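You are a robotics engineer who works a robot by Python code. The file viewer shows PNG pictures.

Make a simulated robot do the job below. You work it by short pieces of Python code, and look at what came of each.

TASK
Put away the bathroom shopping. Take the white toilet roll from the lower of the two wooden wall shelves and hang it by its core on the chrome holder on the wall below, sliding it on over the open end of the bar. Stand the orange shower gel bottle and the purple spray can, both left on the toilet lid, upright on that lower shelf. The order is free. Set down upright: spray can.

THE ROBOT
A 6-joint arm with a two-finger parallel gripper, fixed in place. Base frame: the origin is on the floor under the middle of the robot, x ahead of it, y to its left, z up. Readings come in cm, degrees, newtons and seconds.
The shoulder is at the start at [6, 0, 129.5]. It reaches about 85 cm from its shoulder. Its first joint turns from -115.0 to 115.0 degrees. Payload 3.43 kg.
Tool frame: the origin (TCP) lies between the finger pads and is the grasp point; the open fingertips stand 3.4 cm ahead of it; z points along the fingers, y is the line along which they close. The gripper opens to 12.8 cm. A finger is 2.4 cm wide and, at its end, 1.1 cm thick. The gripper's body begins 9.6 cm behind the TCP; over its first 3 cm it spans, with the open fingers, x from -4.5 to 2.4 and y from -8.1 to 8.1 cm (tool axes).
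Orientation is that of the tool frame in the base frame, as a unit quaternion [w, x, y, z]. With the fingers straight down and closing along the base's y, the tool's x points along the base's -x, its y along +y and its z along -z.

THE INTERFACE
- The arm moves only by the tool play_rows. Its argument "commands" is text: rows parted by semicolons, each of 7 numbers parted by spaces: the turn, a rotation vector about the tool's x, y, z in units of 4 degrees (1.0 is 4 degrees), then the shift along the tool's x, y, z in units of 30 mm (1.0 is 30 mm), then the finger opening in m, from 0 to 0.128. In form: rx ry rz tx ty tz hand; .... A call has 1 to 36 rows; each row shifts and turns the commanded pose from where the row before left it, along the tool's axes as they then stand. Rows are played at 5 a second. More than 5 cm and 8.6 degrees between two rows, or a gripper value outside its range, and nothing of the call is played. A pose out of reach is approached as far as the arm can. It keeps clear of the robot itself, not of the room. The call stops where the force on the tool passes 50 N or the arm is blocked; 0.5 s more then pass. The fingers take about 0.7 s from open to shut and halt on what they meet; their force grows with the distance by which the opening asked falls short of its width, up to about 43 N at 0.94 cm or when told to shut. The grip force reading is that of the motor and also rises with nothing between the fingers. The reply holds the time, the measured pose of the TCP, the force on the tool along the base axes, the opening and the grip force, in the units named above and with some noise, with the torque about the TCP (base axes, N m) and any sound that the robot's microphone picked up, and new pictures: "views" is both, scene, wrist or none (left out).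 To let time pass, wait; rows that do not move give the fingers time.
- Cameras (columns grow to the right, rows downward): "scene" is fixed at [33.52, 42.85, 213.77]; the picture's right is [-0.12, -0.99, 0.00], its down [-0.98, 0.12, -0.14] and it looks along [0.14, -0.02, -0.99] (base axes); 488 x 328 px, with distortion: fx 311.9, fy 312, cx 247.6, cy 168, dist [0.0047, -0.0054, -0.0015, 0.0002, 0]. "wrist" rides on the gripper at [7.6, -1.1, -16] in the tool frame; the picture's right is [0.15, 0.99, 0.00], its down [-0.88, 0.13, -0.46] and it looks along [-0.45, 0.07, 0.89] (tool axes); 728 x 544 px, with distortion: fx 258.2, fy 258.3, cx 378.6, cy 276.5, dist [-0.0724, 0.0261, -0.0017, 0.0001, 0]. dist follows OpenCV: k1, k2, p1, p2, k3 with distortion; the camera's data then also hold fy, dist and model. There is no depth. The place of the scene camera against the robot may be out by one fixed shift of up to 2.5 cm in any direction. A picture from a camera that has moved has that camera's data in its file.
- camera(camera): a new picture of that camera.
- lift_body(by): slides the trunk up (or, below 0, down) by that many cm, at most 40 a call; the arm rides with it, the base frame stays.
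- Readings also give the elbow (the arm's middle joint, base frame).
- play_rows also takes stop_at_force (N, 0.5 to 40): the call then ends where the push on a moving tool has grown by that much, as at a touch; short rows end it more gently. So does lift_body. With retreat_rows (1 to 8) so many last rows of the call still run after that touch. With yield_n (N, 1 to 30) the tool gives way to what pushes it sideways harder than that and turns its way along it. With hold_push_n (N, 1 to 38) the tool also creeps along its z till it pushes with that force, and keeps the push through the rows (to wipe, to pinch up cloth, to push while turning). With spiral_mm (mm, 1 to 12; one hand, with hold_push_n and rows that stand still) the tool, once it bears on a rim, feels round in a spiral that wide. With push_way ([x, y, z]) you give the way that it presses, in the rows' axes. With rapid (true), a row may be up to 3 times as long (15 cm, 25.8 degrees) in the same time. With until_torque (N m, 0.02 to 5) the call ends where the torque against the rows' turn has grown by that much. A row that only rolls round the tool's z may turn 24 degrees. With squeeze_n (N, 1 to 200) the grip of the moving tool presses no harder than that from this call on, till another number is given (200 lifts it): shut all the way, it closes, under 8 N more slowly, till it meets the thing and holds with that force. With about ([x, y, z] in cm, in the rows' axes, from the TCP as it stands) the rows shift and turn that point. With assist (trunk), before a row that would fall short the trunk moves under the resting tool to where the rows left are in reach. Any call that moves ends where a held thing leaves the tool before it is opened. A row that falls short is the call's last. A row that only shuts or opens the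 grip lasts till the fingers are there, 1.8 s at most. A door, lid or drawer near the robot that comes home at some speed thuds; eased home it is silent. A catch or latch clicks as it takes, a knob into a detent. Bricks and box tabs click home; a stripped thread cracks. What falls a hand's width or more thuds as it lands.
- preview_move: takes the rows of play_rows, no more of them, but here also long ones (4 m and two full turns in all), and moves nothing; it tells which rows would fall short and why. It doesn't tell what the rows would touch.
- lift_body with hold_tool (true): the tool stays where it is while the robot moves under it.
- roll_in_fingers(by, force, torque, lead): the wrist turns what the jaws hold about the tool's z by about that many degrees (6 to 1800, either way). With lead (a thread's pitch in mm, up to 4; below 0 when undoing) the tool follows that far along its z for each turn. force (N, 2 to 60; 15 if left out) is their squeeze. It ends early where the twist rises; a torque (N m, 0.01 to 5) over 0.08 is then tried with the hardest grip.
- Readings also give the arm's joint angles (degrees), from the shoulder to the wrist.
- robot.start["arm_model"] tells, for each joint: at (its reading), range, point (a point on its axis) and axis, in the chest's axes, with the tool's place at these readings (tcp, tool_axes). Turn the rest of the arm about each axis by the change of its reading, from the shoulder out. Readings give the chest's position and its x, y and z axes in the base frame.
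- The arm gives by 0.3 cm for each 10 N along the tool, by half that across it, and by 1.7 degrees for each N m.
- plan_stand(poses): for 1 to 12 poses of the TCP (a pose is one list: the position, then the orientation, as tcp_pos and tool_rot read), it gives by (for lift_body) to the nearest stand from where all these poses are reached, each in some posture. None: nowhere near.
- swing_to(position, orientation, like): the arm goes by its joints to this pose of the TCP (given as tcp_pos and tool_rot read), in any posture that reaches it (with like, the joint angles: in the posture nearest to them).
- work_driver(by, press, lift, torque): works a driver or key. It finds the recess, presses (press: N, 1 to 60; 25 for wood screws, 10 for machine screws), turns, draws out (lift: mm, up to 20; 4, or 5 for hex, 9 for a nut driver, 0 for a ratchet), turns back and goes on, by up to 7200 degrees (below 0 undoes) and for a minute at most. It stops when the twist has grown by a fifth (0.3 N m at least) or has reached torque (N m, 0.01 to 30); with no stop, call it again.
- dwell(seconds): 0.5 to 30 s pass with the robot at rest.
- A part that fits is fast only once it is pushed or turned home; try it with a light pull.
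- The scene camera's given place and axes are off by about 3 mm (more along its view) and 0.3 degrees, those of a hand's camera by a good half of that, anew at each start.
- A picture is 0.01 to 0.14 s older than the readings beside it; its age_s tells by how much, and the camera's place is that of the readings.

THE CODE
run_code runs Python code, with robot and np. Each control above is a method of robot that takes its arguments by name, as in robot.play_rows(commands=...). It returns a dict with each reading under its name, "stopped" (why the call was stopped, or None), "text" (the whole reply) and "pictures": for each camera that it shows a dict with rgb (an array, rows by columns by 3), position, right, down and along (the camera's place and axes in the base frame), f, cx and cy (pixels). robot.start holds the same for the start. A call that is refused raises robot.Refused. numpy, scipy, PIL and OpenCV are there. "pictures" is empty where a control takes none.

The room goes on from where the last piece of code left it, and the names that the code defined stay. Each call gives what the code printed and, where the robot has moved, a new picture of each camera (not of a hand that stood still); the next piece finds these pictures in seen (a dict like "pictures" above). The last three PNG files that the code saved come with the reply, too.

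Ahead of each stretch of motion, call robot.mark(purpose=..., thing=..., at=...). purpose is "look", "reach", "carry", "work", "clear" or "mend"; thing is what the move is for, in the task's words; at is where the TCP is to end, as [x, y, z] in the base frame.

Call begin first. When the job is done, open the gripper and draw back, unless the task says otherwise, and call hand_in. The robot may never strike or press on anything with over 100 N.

Request:
begin()

```text
The code runs in /workdir/runs/start0.
t: 0.0
tcp_pos: [34.24, 15.23, 149.89]
tool_rot: [0.002, 0.0, 1.0, 0.001]
wrist_force: [-0.2, -0.1, -0.7]
ft_torque: [-0.01, -0.02, 0.01]
gripper_width: 12.76
finger_force: 0.1
joint angles: [-28.2, 5.0, 0.0, 59.6, 0.0, 115.2, 28.2]
elbow: [11.14, 2.8, 158.86]
trunk travel left (down, up): [-97.5, 1.5]
chest position: [-0.02, 0.0, 129.48]
chest axes: [[1.0, 0.0, 0.0], [0.0, 1.0, 0.0], [0.0, 0.0, 1.0]]
at 0 s; pictures: scene, wrist
```

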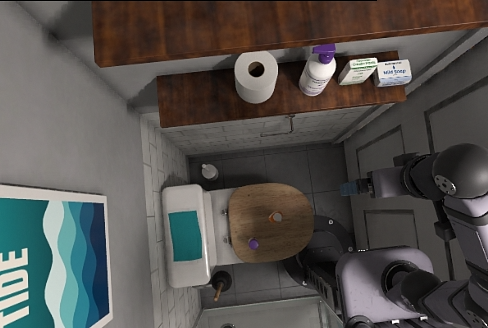

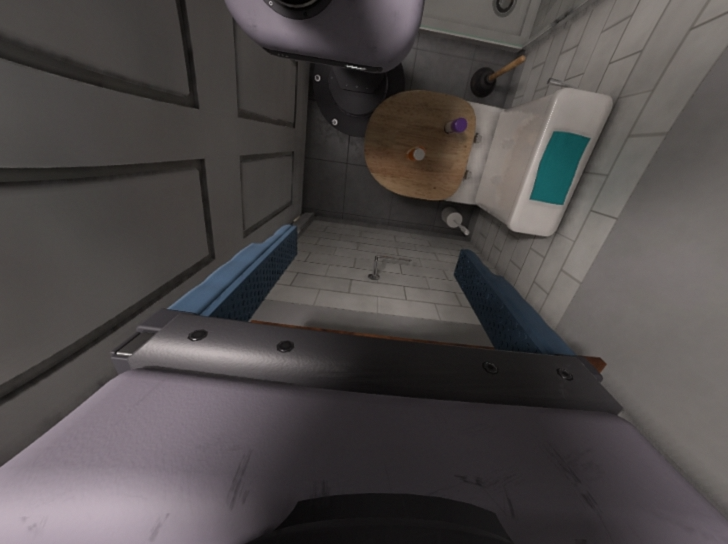

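```python
import numpy as np, cv2, json
from PIL import Image
s=robot.start
for k,v in s.items():
    if k!='pictures': print(k, v)
for c,p in s['pictures'].items():
    print(c,{k:(v if k!='rgb' else v.shape) for k,v in p.items()})
def up(img,name,box=None,f=3):
    im=Image.fromarray(img)
    if box: im=im.crop(box)
    im=im.resize((int(im.width*f),int(im.height*f)),Image.BICUBIC); im.save(name)
up(s['pictures']['scene']['rgb'],'scene.png',f=3)
up(s['pictures']['wrist']['rgb'],'wrist.png',box=(280,0,640,340),f=4)
print(dir(robot))
```

```text
stopped None
text t: 0.0
tcp_pos: [34.24, 15.23, 149.89]
tool_rot: [0.002, 0.0, 1.0, 0.001]
wrist_force: [-0.2, -0.1, -0.7]
ft_torque: [-0.01, -0.02, 0.01]
gripper_width: 12.76
finger_force: 0.1
joint angles: [-28.2, 5.0, 0.0, 59.6, 0.0, 115.2, 28.2]
elbow: [11.14, 2.8, 158.86]
trunk travel left (down, up): [-97.5, 1.5]
chest position: [-0.02, 0.0, 129.48]
chest axes: [[1.0, 0.0, 0.0], [0.0, 1.0, 0.0], [0.0, 0.0, 1.0]]
t 0.0
tcp_pos [34.24, 15.23, 149.89]
tool_rot [0.002, 0.0, 1.0, 0.001]
wrist_force [-0.2, -0.1, -0.7]
ft_torque [-0.01, -0.02, 0.01]
gripper_width 12.76
finger_force 0.1
joint angles [-28.2, 5.0, 0.0, 59.6, 0.0, 115.2, 28.2]
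elbow [11.14, 2.8, 158.86]
trunk travel left (down, up) [-97.5, 1.5]
chest position [-0.02, 0.0, 129.48]
chest axes [[1.0, 0.0, 0.0], [0.0, 1.0, 0.0], [0.0, 0.0, 1.0]]
arm_model {'at': [-28.2, 5.0, 0.0, 59.64, 0.01, 115.16, 28.23], 'range': [[-112.0, 112.0], [-18.0, 155.0], [0.0, 0.0], [2.0, 147.0], [-164.0, 164.0], [-115.0, 115.0], [-172.0, 172.0]], 'point': [[6.0, 0.0, -10.0], [6.0, 0.0, 0.0], [6.68, 0.37, 8.88], [11.35, 2.87, 29.28], [17.76, 6.3, 36.6], [34.16, 15.1, 45.42], [34.18, 15.12, 38.42]], 'axis': [[0.0, 0.0, -1.0], [-0.4726, 0.8813, 0.0], [0.0, 0.0, 0.0], [-0.4726, 0.8813, 0.0], [0.7964, 0.4271, 0.4283], [-0.4726, 0.8813, 0.0001], [0.003, 0.0017, -1.0]], 'slides': [False, False, False, False, False, False, False], 'tcp': [34.24, 15.15, 20.32], 'tool_axes': [[-1.0, 0.0004, -0.003], [0.0004, 1.0, 0.0017], [0.003, 0.0017, -1.0]]}
scene {'position': array([ 33.52,  42.85, 213.77]), 'right': array([-0.1192, -0.9929,  0.    ]), 'down': array([-0.9833,  0.1181, -0.1388]), 'along': array([ 0.1378, -0.0165, -0.9903]), 'f': 311.9, 'cx': 247.6, 'cy': 168.0, 'fy': 312.0, 'dist': array([ 0.0047, -0.0054, -0.0015,  0.0002,  0.    ]), 'model': 'radial', 'age_s': 0.045, 'rgb': (328, 488, 3)}
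wrist {'position': array([ 26.64,  13.98, 165.88]), 'right': array([-1.457e-01,  9.894e-01,  9.000e-04]), 'down': array([0.8788, 0.1289, 0.4595]), 'along': array([ 0.4544,  0.0678, -0.8882]), 'f': 258.2, 'cx': 378.6, 'cy': 276.5, 'fy': 258.3, 'dist': array([-0.0724,  0.0261, -0.0017,  0.0001,  0.    ]), 'model': 'radial', 'age_s': 0.024, 'rgb': (544, 728, 3)}
['Refused', '__class__', '__delattr__', '__dict__', '__dir__', '__doc__', '__eq__', '__firstlineno__', '__format__', '__ge__', '__getattr__', '__getattribute__', '__getstate__', '__gt__', '__hash__', '__init__', '__init_subclass__', '__le__', '__lt__', '__module__', '__ne__', '__new__', '__reduce__', '__reduce_ex__', '__repr__', '__setattr__', '__sizeof__', '__static_attributes__', '__str__', '__subclasshook__', '__weakref__', '_answer', '_n', 'start']
at 0 s; pictures: scene.png, wrist.png
```

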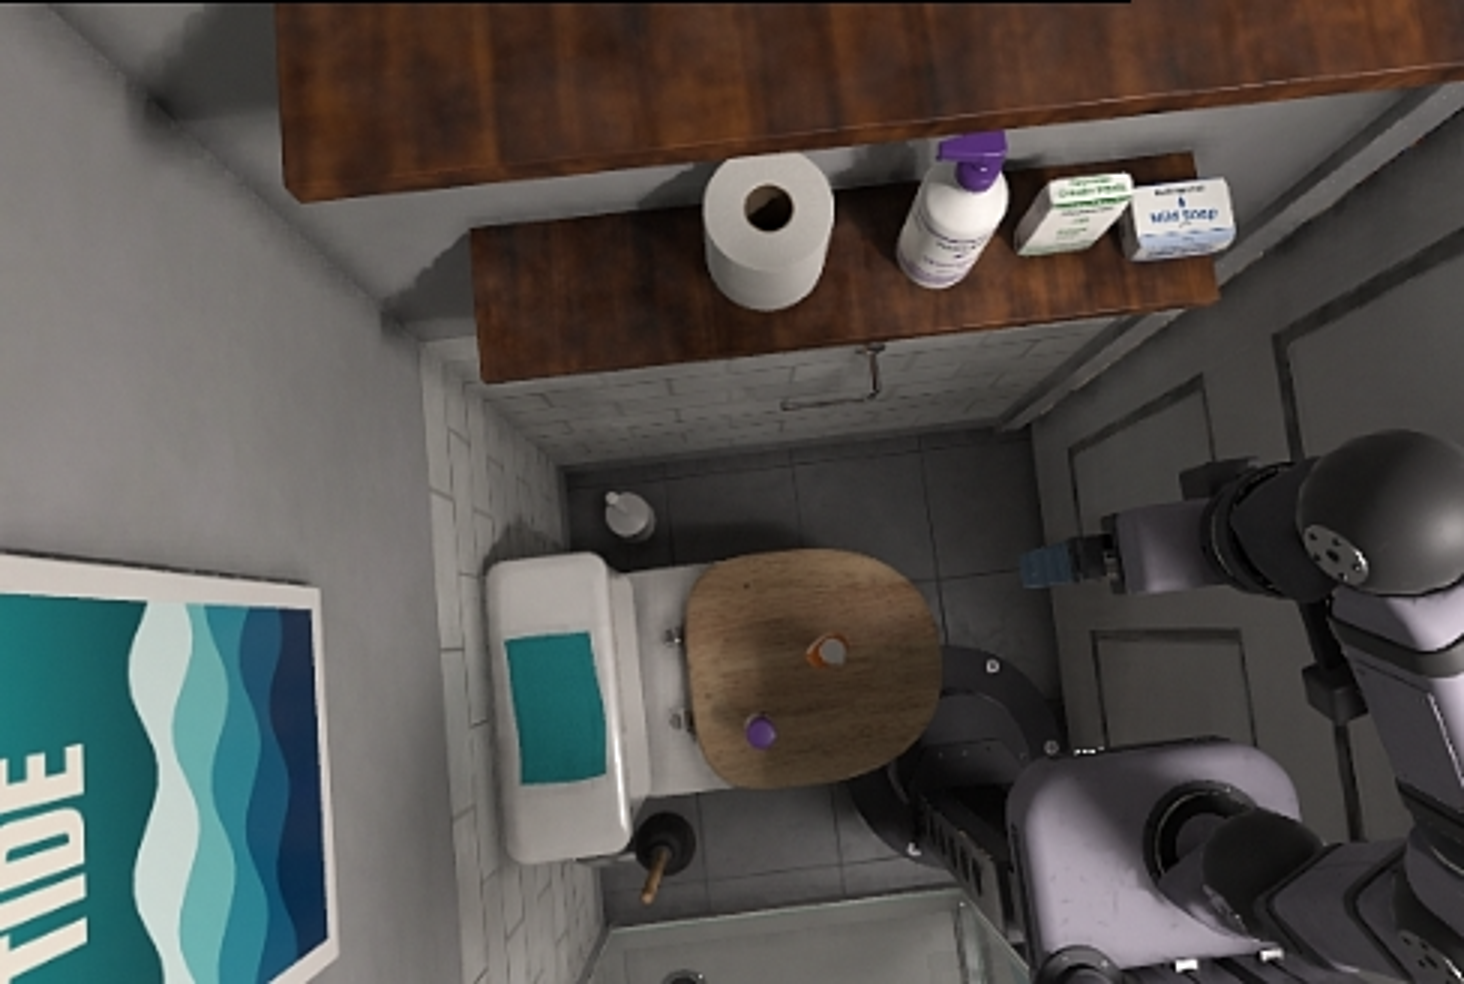

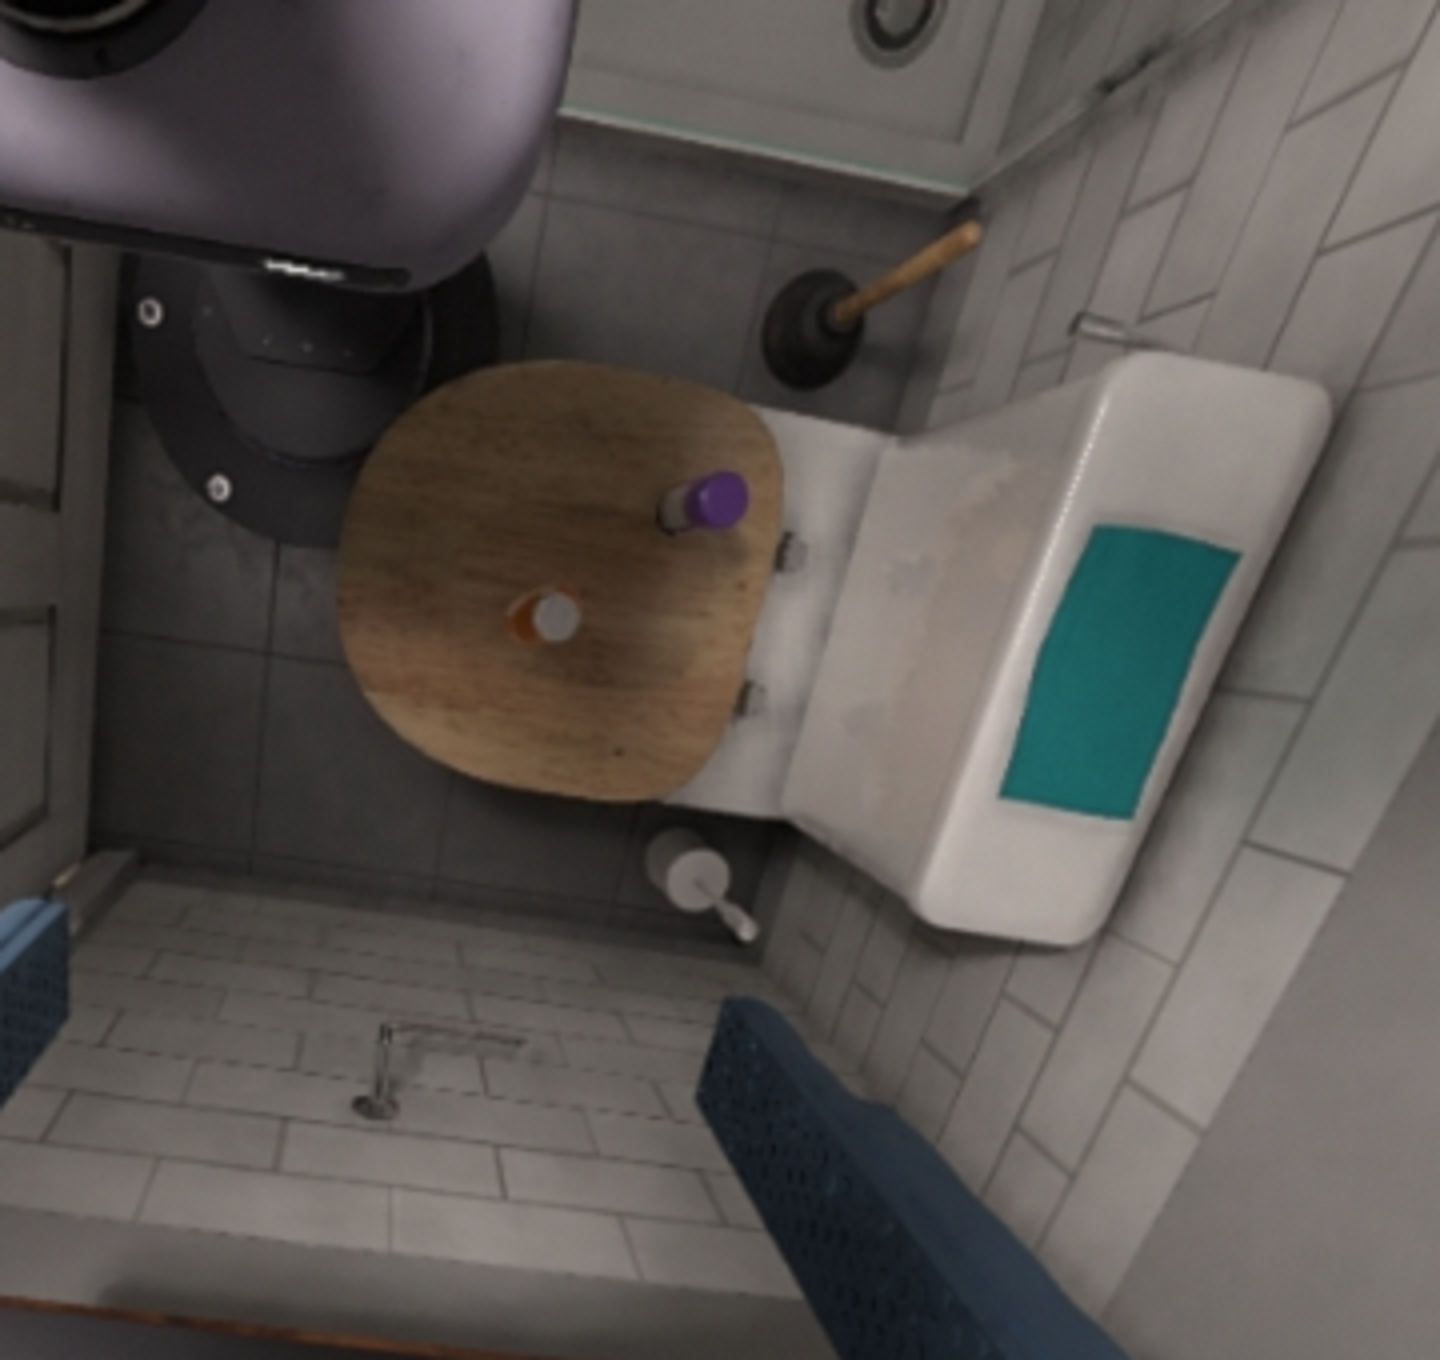

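```python
from scipy.spatial.transform import Rotation as Rot
def grab(cam,n=6):
    ps=[robot.camera(camera=cam)['pictures'][cam] for i in range(n)]
    p=dict(ps[-1]); p['rgb']=np.clip(np.mean([q['rgb'].astype(float) for q in ps],0)+.5,0,255).astype(np.uint8)
    for k in ['position','right','down','along']: p[k]=np.mean([q[k] for q in ps],0)
    return p
def Kof(p): return np.array([[p['f'],0,p['cx']],[0,p.get('fy',p['f']),p['cy']],[0,0,1.]])
def Rof(p): return np.array([p['right'],p['down'],p['along']])
def ray(p,uv):
    n=cv2.undistortPointsIter(np.array([[uv]],float),Kof(p),np.array(p['dist']),None,None,(3,100,1e-10))[0,0]
    d=Rof(p).T@np.array([n[0],n[1],1.]); return np.array(p['position']),d/np.linalg.norm(d)
def proj(p,X):
    X=np.atleast_2d(np.array(X,float)); Xc=(X-p['position'])@Rof(p).T
    return cv2.projectPoints(Xc,np.zeros(3),np.zeros(3),Kof(p),np.array(p['dist']))[0][:,0]
def tri(*obs):
    A=np.zeros((3,3));b=np.zeros(3);rs=[ray(p,uv) for p,uv in obs]
    for o,d in rs:
        M=np.eye(3)-np.outer(d,d);A+=M;b+=M@o
    X=np.linalg.solve(A,b)
    return X.round(2),[round(float(np.linalg.norm(np.cross(X-o,d))),2) for o,d in rs]
def onplane(p,uv,ax,val):
    o,d=ray(p,uv); return (o+d*(val-o[ax])/d[ax]).round(2)
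from PIL import ImageDraw
def zoom(p,name,box,f=8,gain=1.0,step=10,pts=None,gamma=1.0):
    img=np.clip(255*(p['rgb']/255.*gain)**gamma,0,255).astype(np.uint8)
    im=Image.fromarray(img).crop(box); im=im.resize((im.width*f,im.height*f),Image.BICUBIC)
    d=ImageDraw.Draw(im)
    for u in range(-(-box[0]//step)*step,box[2],step):
        x=(u-box[0]+.5)*f; d.line([(x,0),(x,8)],fill='yellow'); d.text((x+2,8),str(u),fill='yellow')
        for v in range(-(-box[1]//step)*step,box[3],step):
            y=(v-box[1]+.5)*f; d.point([(x,y),(x+1,y),(x,y+1),(x-1,y),(x,y-1)],fill='yellow')
    for v in range(-(-box[1]//step)*step,box[3],step):
        y=(v-box[1]+.5)*f; d.line([(0,y),(8,y)],fill='yellow'); d.text((10,y-5),str(v),fill='yellow')
    if pts is not None:
        for u,v in proj(p,pts):
            x=(u-box[0]+.5)*f;y=(v-box[1]+.5)*f; d.ellipse([x-1.3,y-1.3,x+1.3,y+1.3],fill='red')
    im.save(name)
S0=grab('scene',8); W0=grab('wrist',8)
zoom(S0,'a.png',(220,30,340,150),f=10,gain=1.3)
zoom(W0,'b.png',(350,230,440,300),f=12,gain=1.6)
zoom(S0,'c.png',(210,175,320,270),f=10,gain=1.5)
```

```text
at 0 s; pictures: a.png, b.png, c.png
```

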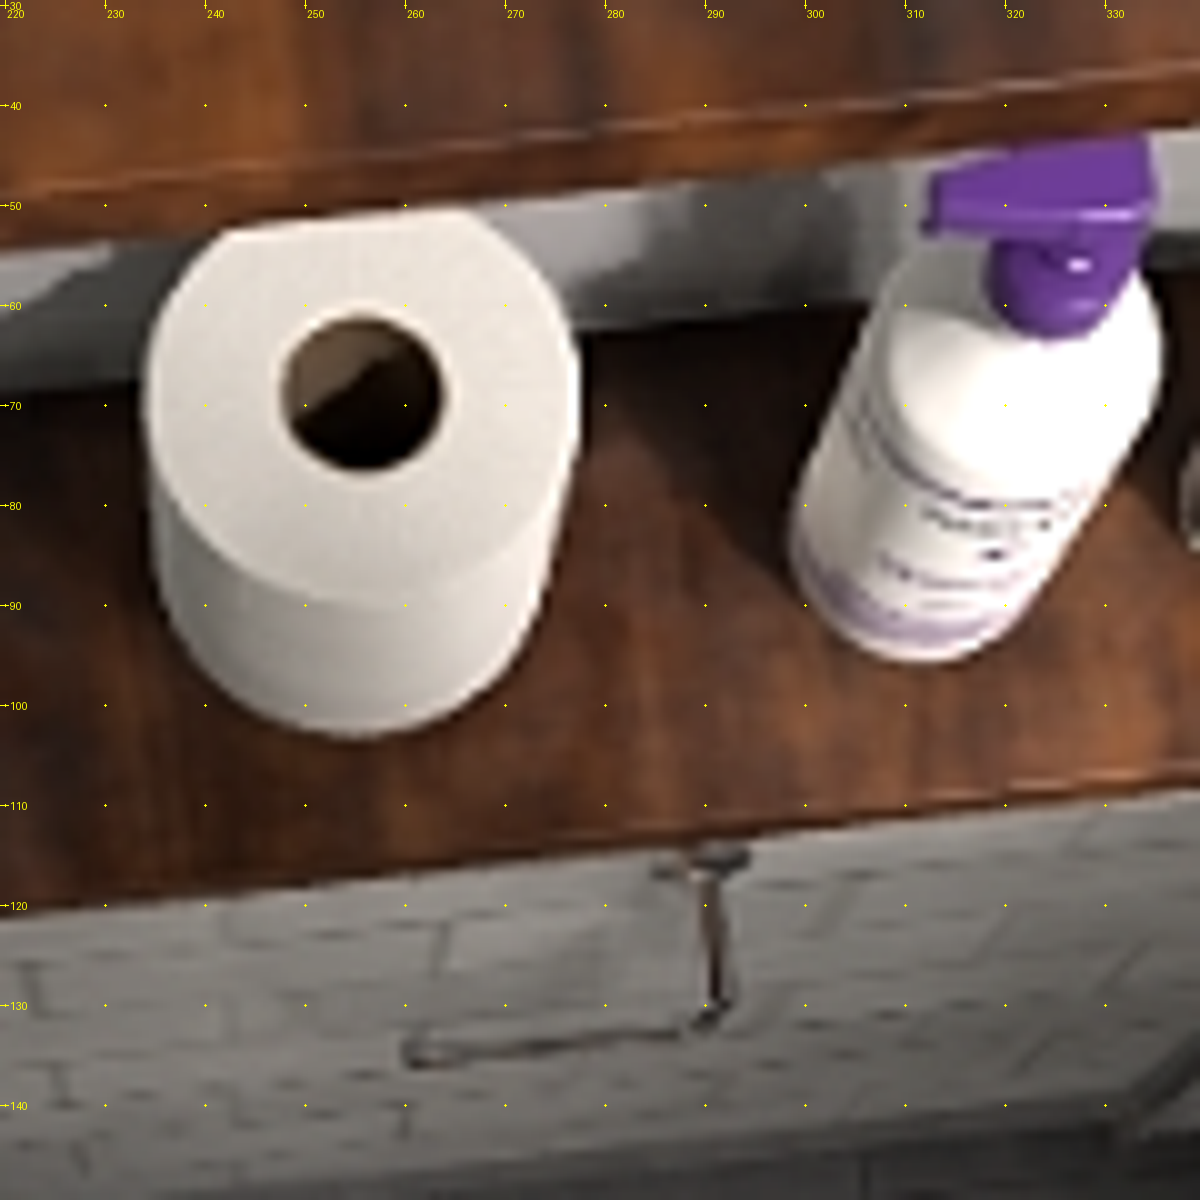

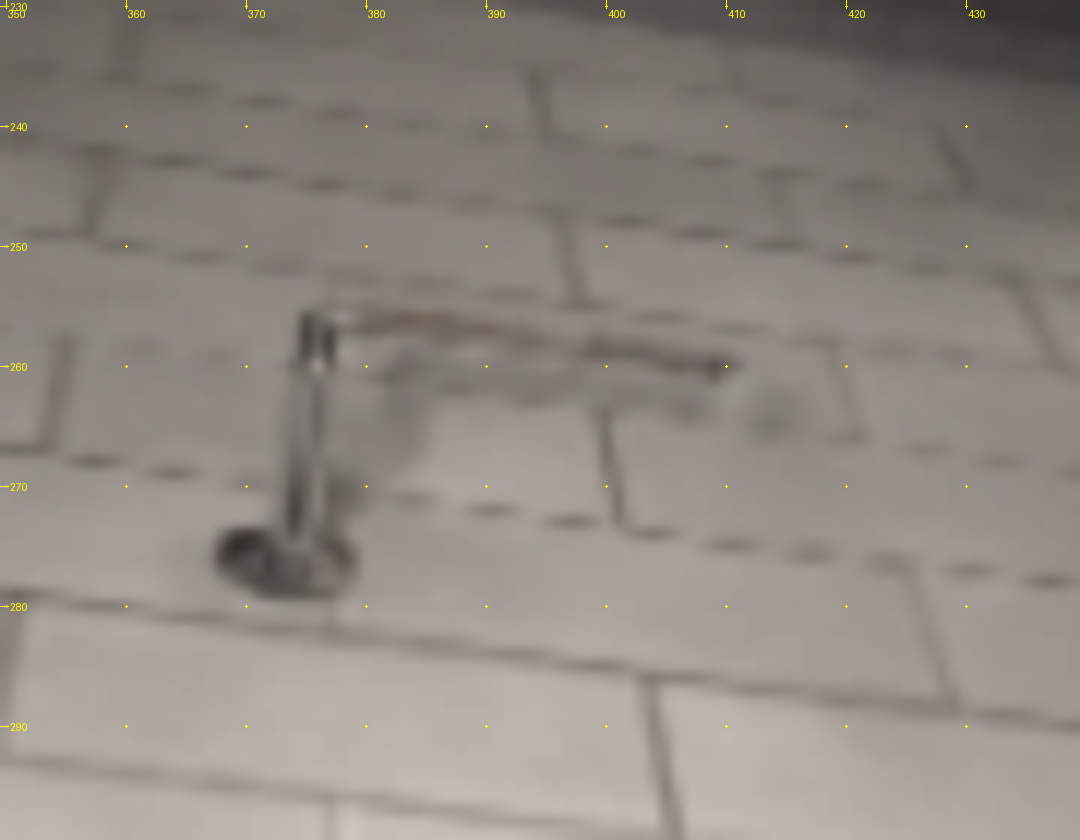

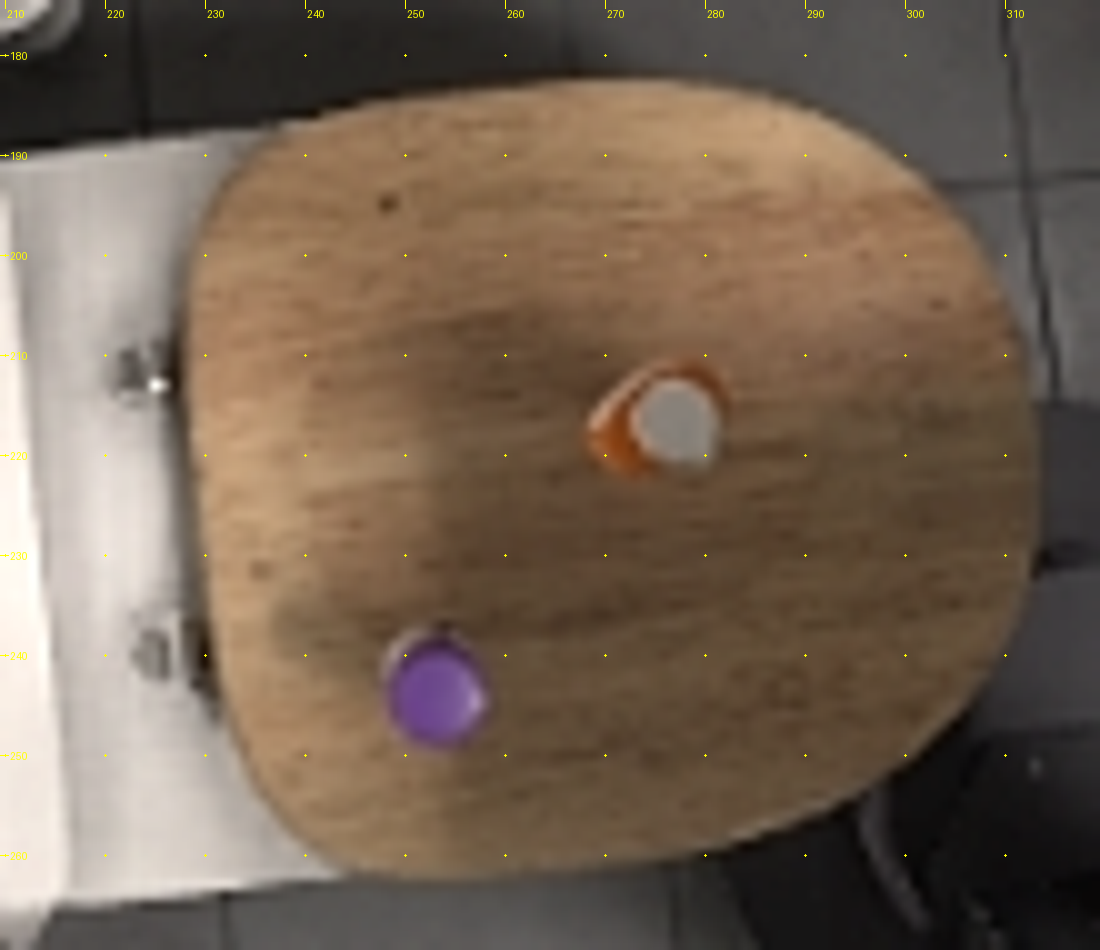

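```python
zoom(W0,'a.png',(390,100,490,190),f=12,gain=1.6)
zoom(W0,'b.png',(560,330,630,400),f=12,gain=1.6)
zoom(S0,'c.png',(80,40,200,150),f=10,gain=1.5)
```

```text
at 0 s; pictures: a.png, b.png, c.png
```

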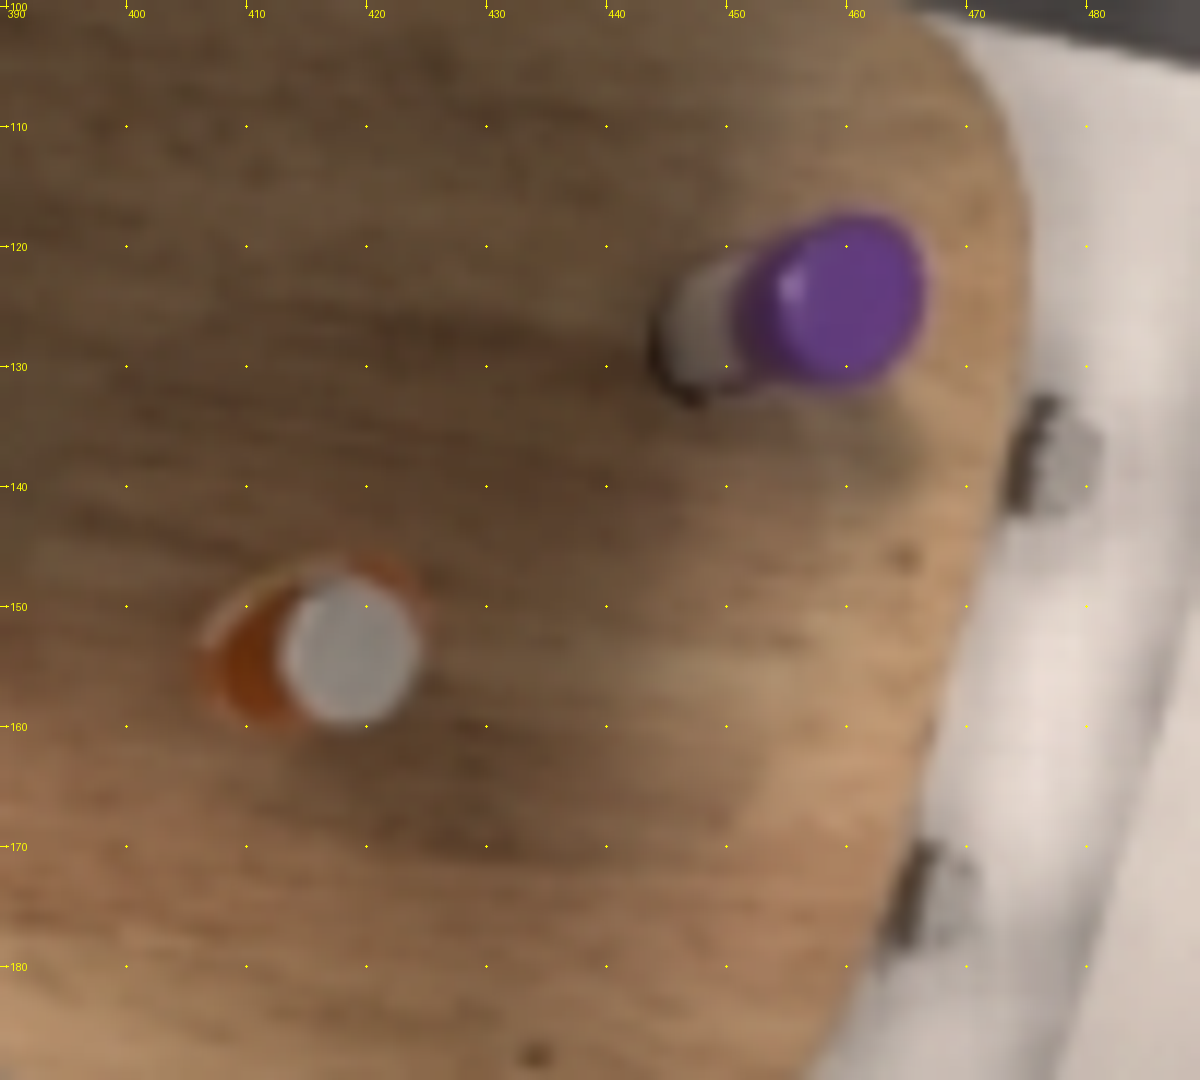

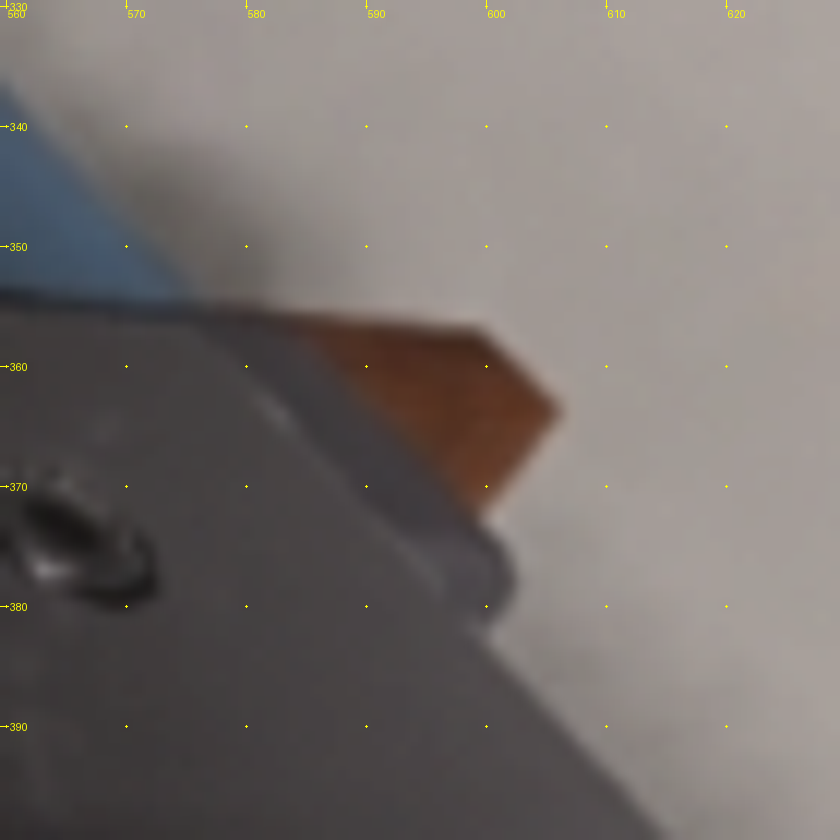

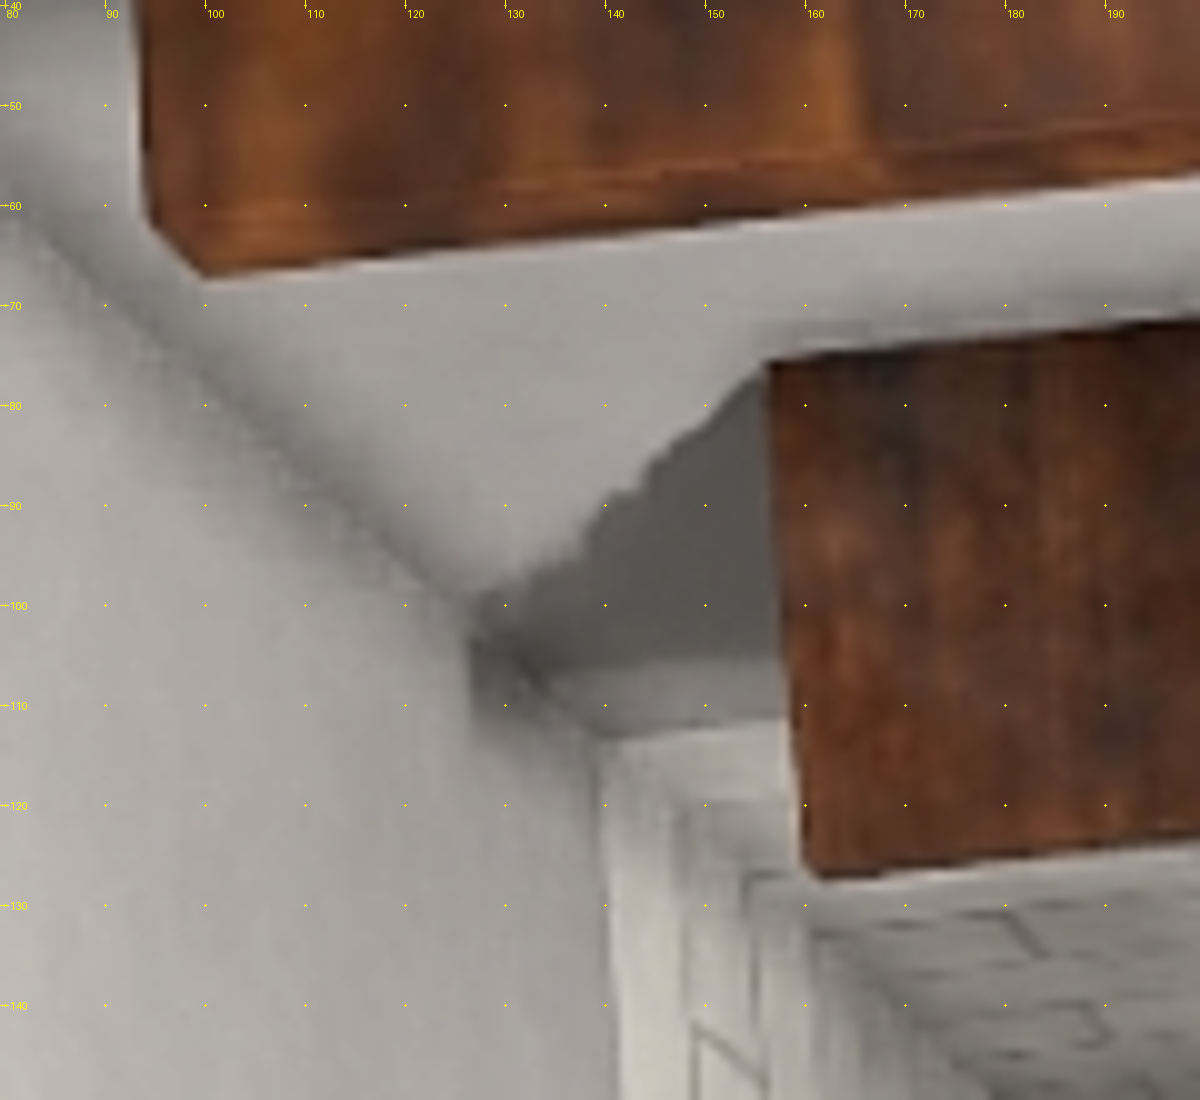

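```python
pairs={'shelfcorner_top':((159.7,125.3),(606.3,363.7)),
'shelfcorner_bot':((161.7,127.7),(599.5,356.7)),
'knot':((248.2,194.8),(434.1,187.5)),
'knot2':((235.5,231.5),(464.8,146)),
'can':((253.2,244.3),(460.7,124.2)),
'gel':((277,216.6),(418.9,154)),
'bar_end':((260.5,135),(410.5,260)),
'bar_bend':((291,131.3),(375.8,256)),
'rose':((289.8,115.3),(373.3,276.4)),
'bolt1':((330.3,221.5),(334.1,121.8)),
'bolt2':((350,248.8),(317,77.5)),
'cloth1':((168.3,213),(562.7,204.5)),
'cloth2':((196,210.3),(529.5,198.8)),
'cloth3':((201.8,258),(553.5,130.5)),
'cloth4':((173.3,261.3),(590.5,138)),
}
for k,(a,b) in pairs.items(): print(k,tri((S0,a),(W0,b)))
zoom(S0,'a.png',(325,140,425,270),f=8,gain=2,pts=[[34.24+dx,15.23+dy,149.89-3.4] for dx in(-1.2,1.2) for dy in (6.4,7.5,-6.4,-7.5)])
zoom(W0,'b.png',(290,50,400,140),f=10,gain=2)
zoom(W0,'c.png',(130,200,630,380),f=3,gain=1.5,step=20,pts=[[34.24+dx,15.23+dy,149.89-dz] for dx in(-1.2,1.2) for dy in (6.4,-6.4) for dz in (3.4,0)])
```

```text
shelfcorner_top (array([ 58.85,  64.48, 130.23]), [1.02, 1.02])
shelfcorner_bot (array([ 58.7 ,  64.43, 128.41]), [0.98, 0.98])
knot (array([41.5 , 41.71, 42.57]), [1.11, 1.11])
knot2 (array([22.62, 50.6 , 44.07]), [1.26, 1.26])
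can (array([16.68, 42.02, 61.34]), [1.21, 1.21])
gel (array([28.47, 29.17, 61.22]), [1.04, 1.04])
bar_end (array([68.03, 32.91, 68.12]), [0.96, 0.96])
bar_bend (array([68.  , 18.37, 68.79]), [0.92, 0.92])
rose (array([74.78, 18.52, 73.36]), [0.64, 0.64])
bolt1 (array([ 18.96, -13.65,  -7.48]), [0.92, 0.92])
bolt2 (array([ -0.82, -23.77,  -4.62]), [1.1, 1.1])
cloth1 (array([35.62, 75.84, 82.75]), [1.31, 1.31])
cloth2 (array([35.56, 64.39, 82.16]), [1.12, 1.12])
cloth3 (array([15.96, 63.65, 82.54]), [1.17, 1.17])
cloth4 (array([16.06, 75.24, 82.91]), [1.2, 1.2])
at 0 s; pictures: a.png, b.png, c.png
```

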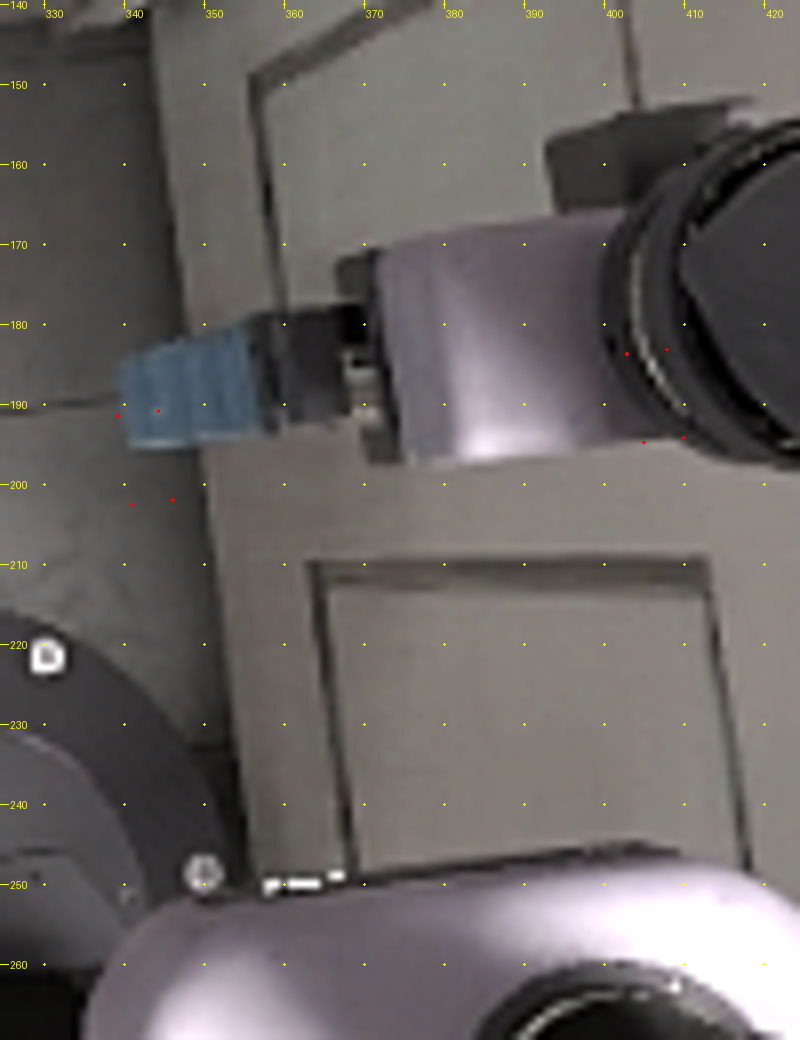

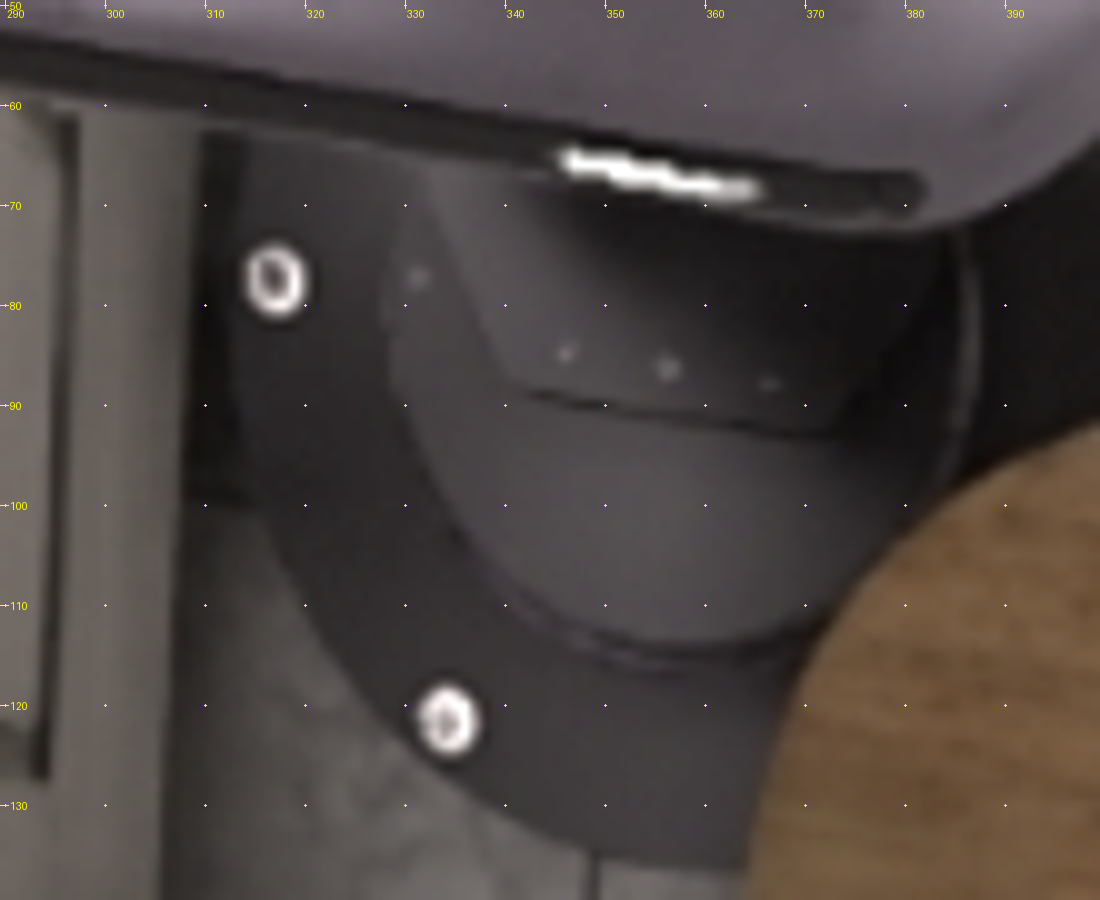

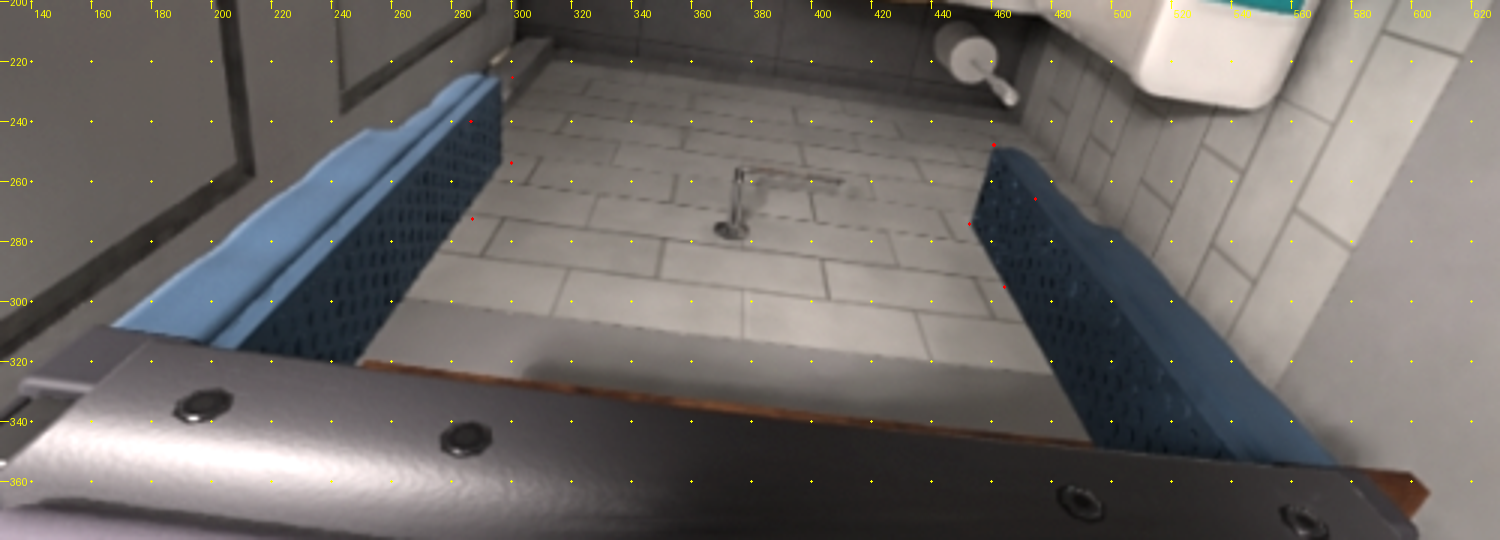

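```python
from scipy.optimize import least_squares
def adj(p,dp,dr):
    q=dict(p); R=Rot.from_rotvec(np.radians(dr))
    q['position']=p['position']+dp
    for k in['right','down','along']: q[k]=R.apply(p[k])
    return q
names=list(pairs)
def res(x):
    S=adj(S0,x[0:3],x[3:6]);W=adj(W0,x[6:9],x[9:12]);P=x[12:].reshape(-1,3)
    r=[x[0:3]/1.5,x[3:6]/.25,x[6:9]/.15,x[9:12]/.15]
    for n,X in zip(names,P):
        s=1 if 'cloth' in n or n=='rose' else .5
        r+=[(proj(S,X)[0]-pairs[n][0])/s,(proj(W,X)[0]-pairs[n][1])/s]
        if 'bolt' in n: r.append([(X[2]-2.5)/1.5])
    r.append((proj(S,[[35.44,22.7,146.5],[33.04,22.7,146.5]])-[[339.3,184.5],[340.5,195.5]]).ravel()/1.)
    return np.concatenate(r)
x0=np.concatenate([np.zeros(12)]+[tri((S0,a),(W0,b))[0] for a,b in pairs.values()])
o=least_squares(res,x0); print(o.cost,o.x[:12].round(2))
for n,X in zip(names,o.x[12:].reshape(-1,3)): print(n,X.round(1))
S=adj(S0,o.x[:3],o.x[3:6]); sadj=o.x[:6].copy()
zs=o.x[14]
for n,uv in dict(backleft=(156,75.5),frontright=(406.5,98),backright=(397,50.5),rollbottomfront=(255,103.3),pumpfront=(311,95.5),pumpleft=(298.5,84)).items(): print(n,onplane(S,uv,2,zs))
for h in (9.5,10,10.5,11):
    print(h,[onplane(S,uv,2,zs+h) for uv in [(255.8,68.8),(233.8,69),(277.5,68),(247.5,69),(264,68.5),(256,90)]])
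for uv in [(100,67.5),(94,61.5)]: print('upper',onplane(S,uv,0,o.x[12]),onplane(S,uv,1,o.x[13]))
print('floor corner',onplane(S,(188,157),2,0),onplane(S,(343,145),2,0),onplane(S,(355,245),2,0))
```

```text
3.90740065108751 [-1.42  0.35 -0.01 -0.17  0.22  0.3   0.07  0.01  0.    0.07 -0.08 -0.12]
shelfcorner_top [ 57.8  64.2 130.7]
shelfcorner_bot [ 57.6  64.1 128.9]
knot [40.4 41.3 45.9]
knot2 [21.8 50.2 46.1]
can [15.9 41.9 62.6]
gel [27.7 29.1 63.6]
bar_end [66.1 32.8 71.4]
bar_bend [65.8 18.7 72.9]
rose [72.4 18.8 77.2]
bolt1 [ 18.7 -11.7   2.4]
bolt2 [ -0.6 -22.1   2.2]
cloth1 [34.6 75.3 83.9]
cloth2 [34.6 64.  83.4]
cloth3 [15.2 63.4 83.2]
cloth4 [15.3 74.9 83.7]
backleft [ 72.15  64.09 130.67]
frontright [ 57.77  -4.39 130.67]
backright [ 71.86  -4.24 130.67]
rollbottomfront [ 61.05  37.53 130.67]
pumpfront [ 61.51  21.83 130.67]
pumpleft [ 65.21  24.82 130.67]
9.5 [array([ 66.54,  36.94, 140.17]), array([ 67.11,  42.38, 140.17]), array([ 66.14,  31.55, 140.17]), array([ 66.73,  39.  , 140.17]), array([ 66.39,  34.91, 140.17]), array([ 61.08,  37.54, 140.17])]
10 [array([ 66.31,  36.99, 140.67]), array([ 66.87,  42.39, 140.67]), array([ 65.91,  31.63, 140.67]), array([ 66.49,  39.03, 140.67]), array([ 66.16,  34.96, 140.67]), array([ 60.89,  37.58, 140.67])]
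10.5 [array([ 66.08,  37.03, 141.17]), array([ 66.63,  42.39, 141.17]), array([ 65.68,  31.71, 141.17]), array([ 66.25,  39.06, 141.17]), array([ 65.93,  35.02, 141.17]), array([ 60.69,  37.62, 141.17])]
11 [array([ 65.84,  37.07, 141.67]), array([ 66.39,  42.4 , 141.67]), array([ 65.45,  31.79, 141.67]), array([ 66.02,  39.08, 141.67]), array([ 65.69,  35.08, 141.67]), array([ 60.49,  37.65, 141.67])]
upper [ 57.75  64.29 165.48] [ 57.62  64.18 165.73]
upper [ 57.75  64.27 167.53] [ 57.64  64.18 167.74]
floor corner [73.38 79.39  0.  ] [ 69.55 -28.95   0.  ] [  1.11 -26.39   0.  ]
at 0 s; pictures: none, as the robot has not moved
```

```python
AM=robot.start['arm_model']
at=np.array(AM['at']);PT=np.array(AM['point']);AX=np.array(AM['axis']);RG=np.array(AM['range'])
T0=np.array(AM['tool_axes']).T
def fk(q,cz,allp=False):
    R=np.eye(3);t=np.zeros(3);ps=[]
    for i in range(7):
        ps.append(R@PT[i]+t+[0,0,cz])
        if i==2: continue
        Ri=Rot.from_rotvec(AX[i]/np.linalg.norm(AX[i])*np.radians(q[i]-at[i])).as_matrix()
        t=t+R@(PT[i]-Ri@PT[i]);R=R@Ri
    p=R@np.array(AM['tcp'])+t+[0,0,cz]
    return (p,R@T0,np.array(ps)) if allp else (p,R@T0)
idx=[0,1,3,4,5,6]
def ik(p,R,cz,q0):
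    def f(x):
        q=np.zeros(7);q[idx]=x;pp,RR=fk(q,cz)
        return np.concatenate([pp-p,20*Rot.from_matrix(RR@R.T).as_rotvec()])
    o=least_squares(f,np.clip(np.array(q0,float)[idx],RG[idx,0]+.01,RG[idx,1]-.01),bounds=(RG[idx,0],RG[idx,1]),max_nfev=60)
    q=np.zeros(7);q[idx]=o.x;return q,np.sqrt(2*o.cost)
def ikall(p,R,cz):
    out=[];a=-np.degrees(np.arctan2(p[1],p[0]-6))
    for j5 in(-120,0,120):
        for j6 in(-50,50):
            for j7 in(-100,100):
                q,e=ik(np.array(p,float),R,cz,[a,50,0,80,j5,j6,j7])
                if e<.1 and not any(np.abs(q-u).max()<3 for u in out): out.append(q)
    return [u.round(0).tolist() for u in out]
def ori(yaw,pitch,roll=0):
    # fingers point along yaw, pitched down; roll 0 = hand camera on top, +90 = camera on the right (-y at yaw 0)
    B=np.array([[0,0,1],[0,-1,0],[1,0,0]],float).T
    return Rot.from_euler('ZYX',[yaw,pitch,roll],degrees=True).as_matrix()@B
def quat(R): x=Rot.from_matrix(R).as_quat(); return [x[3],x[0],x[1],x[2]]
def rmat(q): return Rot.from_quat([q[1],q[2],q[3],q[0]]).as_matrix()
print(ori(0,0,90).round(1))
for yaw in(0,10,20):
  for pit in(0,15): print('roll',yaw,pit,ikall([66.3,37,136],ori(yaw,pit),129.5))
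for cz in(90,75,60):
  for pit in(0,20,40): print('hang',cz,pit,ikall([65.8,40,72],ori(0,pit,90),cz),ikall([65.8,25,72],ori(0,pit,90),cz))
print('glass',onplane(S,(202,309),2,5),onplane(S,(320,298),2,5))
```

```text
[[ 0.  0.  1.]
 [-1. -0.  0.]
 [ 0. -1.  0.]]
roll 0 0 [[-46.0, 44.0, 0.0, 76.0, -116.0, 54.0, -51.0], [-46.0, 44.0, 0.0, 76.0, 64.0, -54.0, 129.0]]
roll 0 15 [[-46.0, 41.0, 0.0, 70.0, -89.0, 44.0, -76.0], [-46.0, 41.0, 0.0, 70.0, 91.0, -44.0, 104.0]]
roll 10 0 [[-43.0, 39.0, 0.0, 86.0, -132.0, 46.0, -38.0], [-43.0, 39.0, 0.0, 86.0, 48.0, -46.0, 142.0]]
roll 10 15 [[-42.0, 35.0, 0.0, 79.0, -101.0, 31.0, -68.0], [-42.0, 35.0, 0.0, 79.0, 79.0, -31.0, 112.0]]
roll 20 0 [[-38.0, 36.0, 0.0, 91.0, -152.0, 41.0, -22.0], [-38.0, 36.0, 0.0, 92.0, 28.0, -41.0, 158.0]]
roll 20 15 [[-37.0, 32.0, 0.0, 85.0, -122.0, 20.0, -52.0], [-37.0, 32.0, 0.0, 85.0, 58.0, -20.0, 128.0]]
hang 90 0 [[-49.0, 80.0, 0.0, 58.0, 57.0, -64.0, -125.0], [-49.0, 80.0, 0.0, 58.0, -123.0, 64.0, 55.0]] [[-36.0, 66.0, 0.0, 93.0, 38.0, -73.0, -103.0], [-36.0, 66.0, 0.0, 93.0, -142.0, 73.0, 77.0]]
hang 90 20 [[-48.0, 68.0, 0.0, 63.0, 77.0, -46.0, -141.0], [-48.0, 68.0, 0.0, 63.0, -103.0, 46.0, 39.0]] [[-35.0, 53.0, 0.0, 97.0, 47.0, -47.0, -113.0], [-35.0, 53.0, 0.0, 97.0, -133.0, 47.0, 67.0]]
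hang 90 40 [[-45.0, 66.0, 0.0, 52.0, -59.0, 39.0, -5.0]] [[-32.0, 47.0, 0.0, 89.0, 86.0, -24.0, -154.0], [-32.0, 47.0, 0.0, 89.0, -94.0, 24.0, 26.0]]
hang 75 0 [[-49.0, 58.0, 0.0, 71.0, 62.0, -59.0, -134.0], [-49.0, 58.0, 0.0, 70.0, -118.0, 59.0, 46.0]] [[-36.0, 42.0, 0.0, 103.0, 41.0, -62.0, -112.0], [-36.0, 42.0, 0.0, 103.0, -139.0, 62.0, 68.0]]
hang 75 20 [[-48.0, 51.0, 0.0, 66.0, 92.0, -44.0, -162.0], [-48.0, 51.0, 0.0, 66.0, -88.0, 44.0, 18.0]] [[-35.0, 33.0, 0.0, 99.0, 64.0, -36.0, -136.0], [-35.0, 33.0, 0.0, 99.0, -116.0, 36.0, 44.0]]
hang 75 40 [[-45.0, 56.0, 0.0, 42.0, -44.0, 51.0, -26.0], [-45.0, 56.0, 0.0, 42.0, 136.0, -51.0, 154.0]] [[-32.0, 32.0, 0.0, 83.0, -54.0, 30.0, -19.0], [-32.0, 32.0, 0.0, 83.0, 126.0, -30.0, 162.0]]
hang 60 0 [[-49.0, 44.0, 0.0, 65.0, 74.0, -52.0, -155.0], [-49.0, 44.0, 0.0, 65.0, -106.0, 52.0, 25.0]] [[-36.0, 24.0, 0.0, 99.0, 53.0, -47.0, -132.0], [-36.0, 24.0, 0.0, 99.0, -127.0, 47.0, 48.0]]
hang 60 20 [[-48.0, 45.0, 0.0, 47.0, -66.0, 50.0, -14.0], [-48.0, 45.0, 0.0, 47.0, 114.0, -50.0, 166.0]] [[-35.0, 21.0, 0.0, 86.0, -80.0, 33.0, 2.0]]
hang 60 40 [] [[-32.0, 29.0, 0.0, 61.0, -32.0, 50.0, -47.0], [-32.0, 29.0, 0.0, 61.0, 148.0, -50.0, 133.0]]
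glass [-26.35  78.41   5.  ] [-28.35   2.8    5.  ]
at 0 s; pictures: none, as the robot has not moved
```

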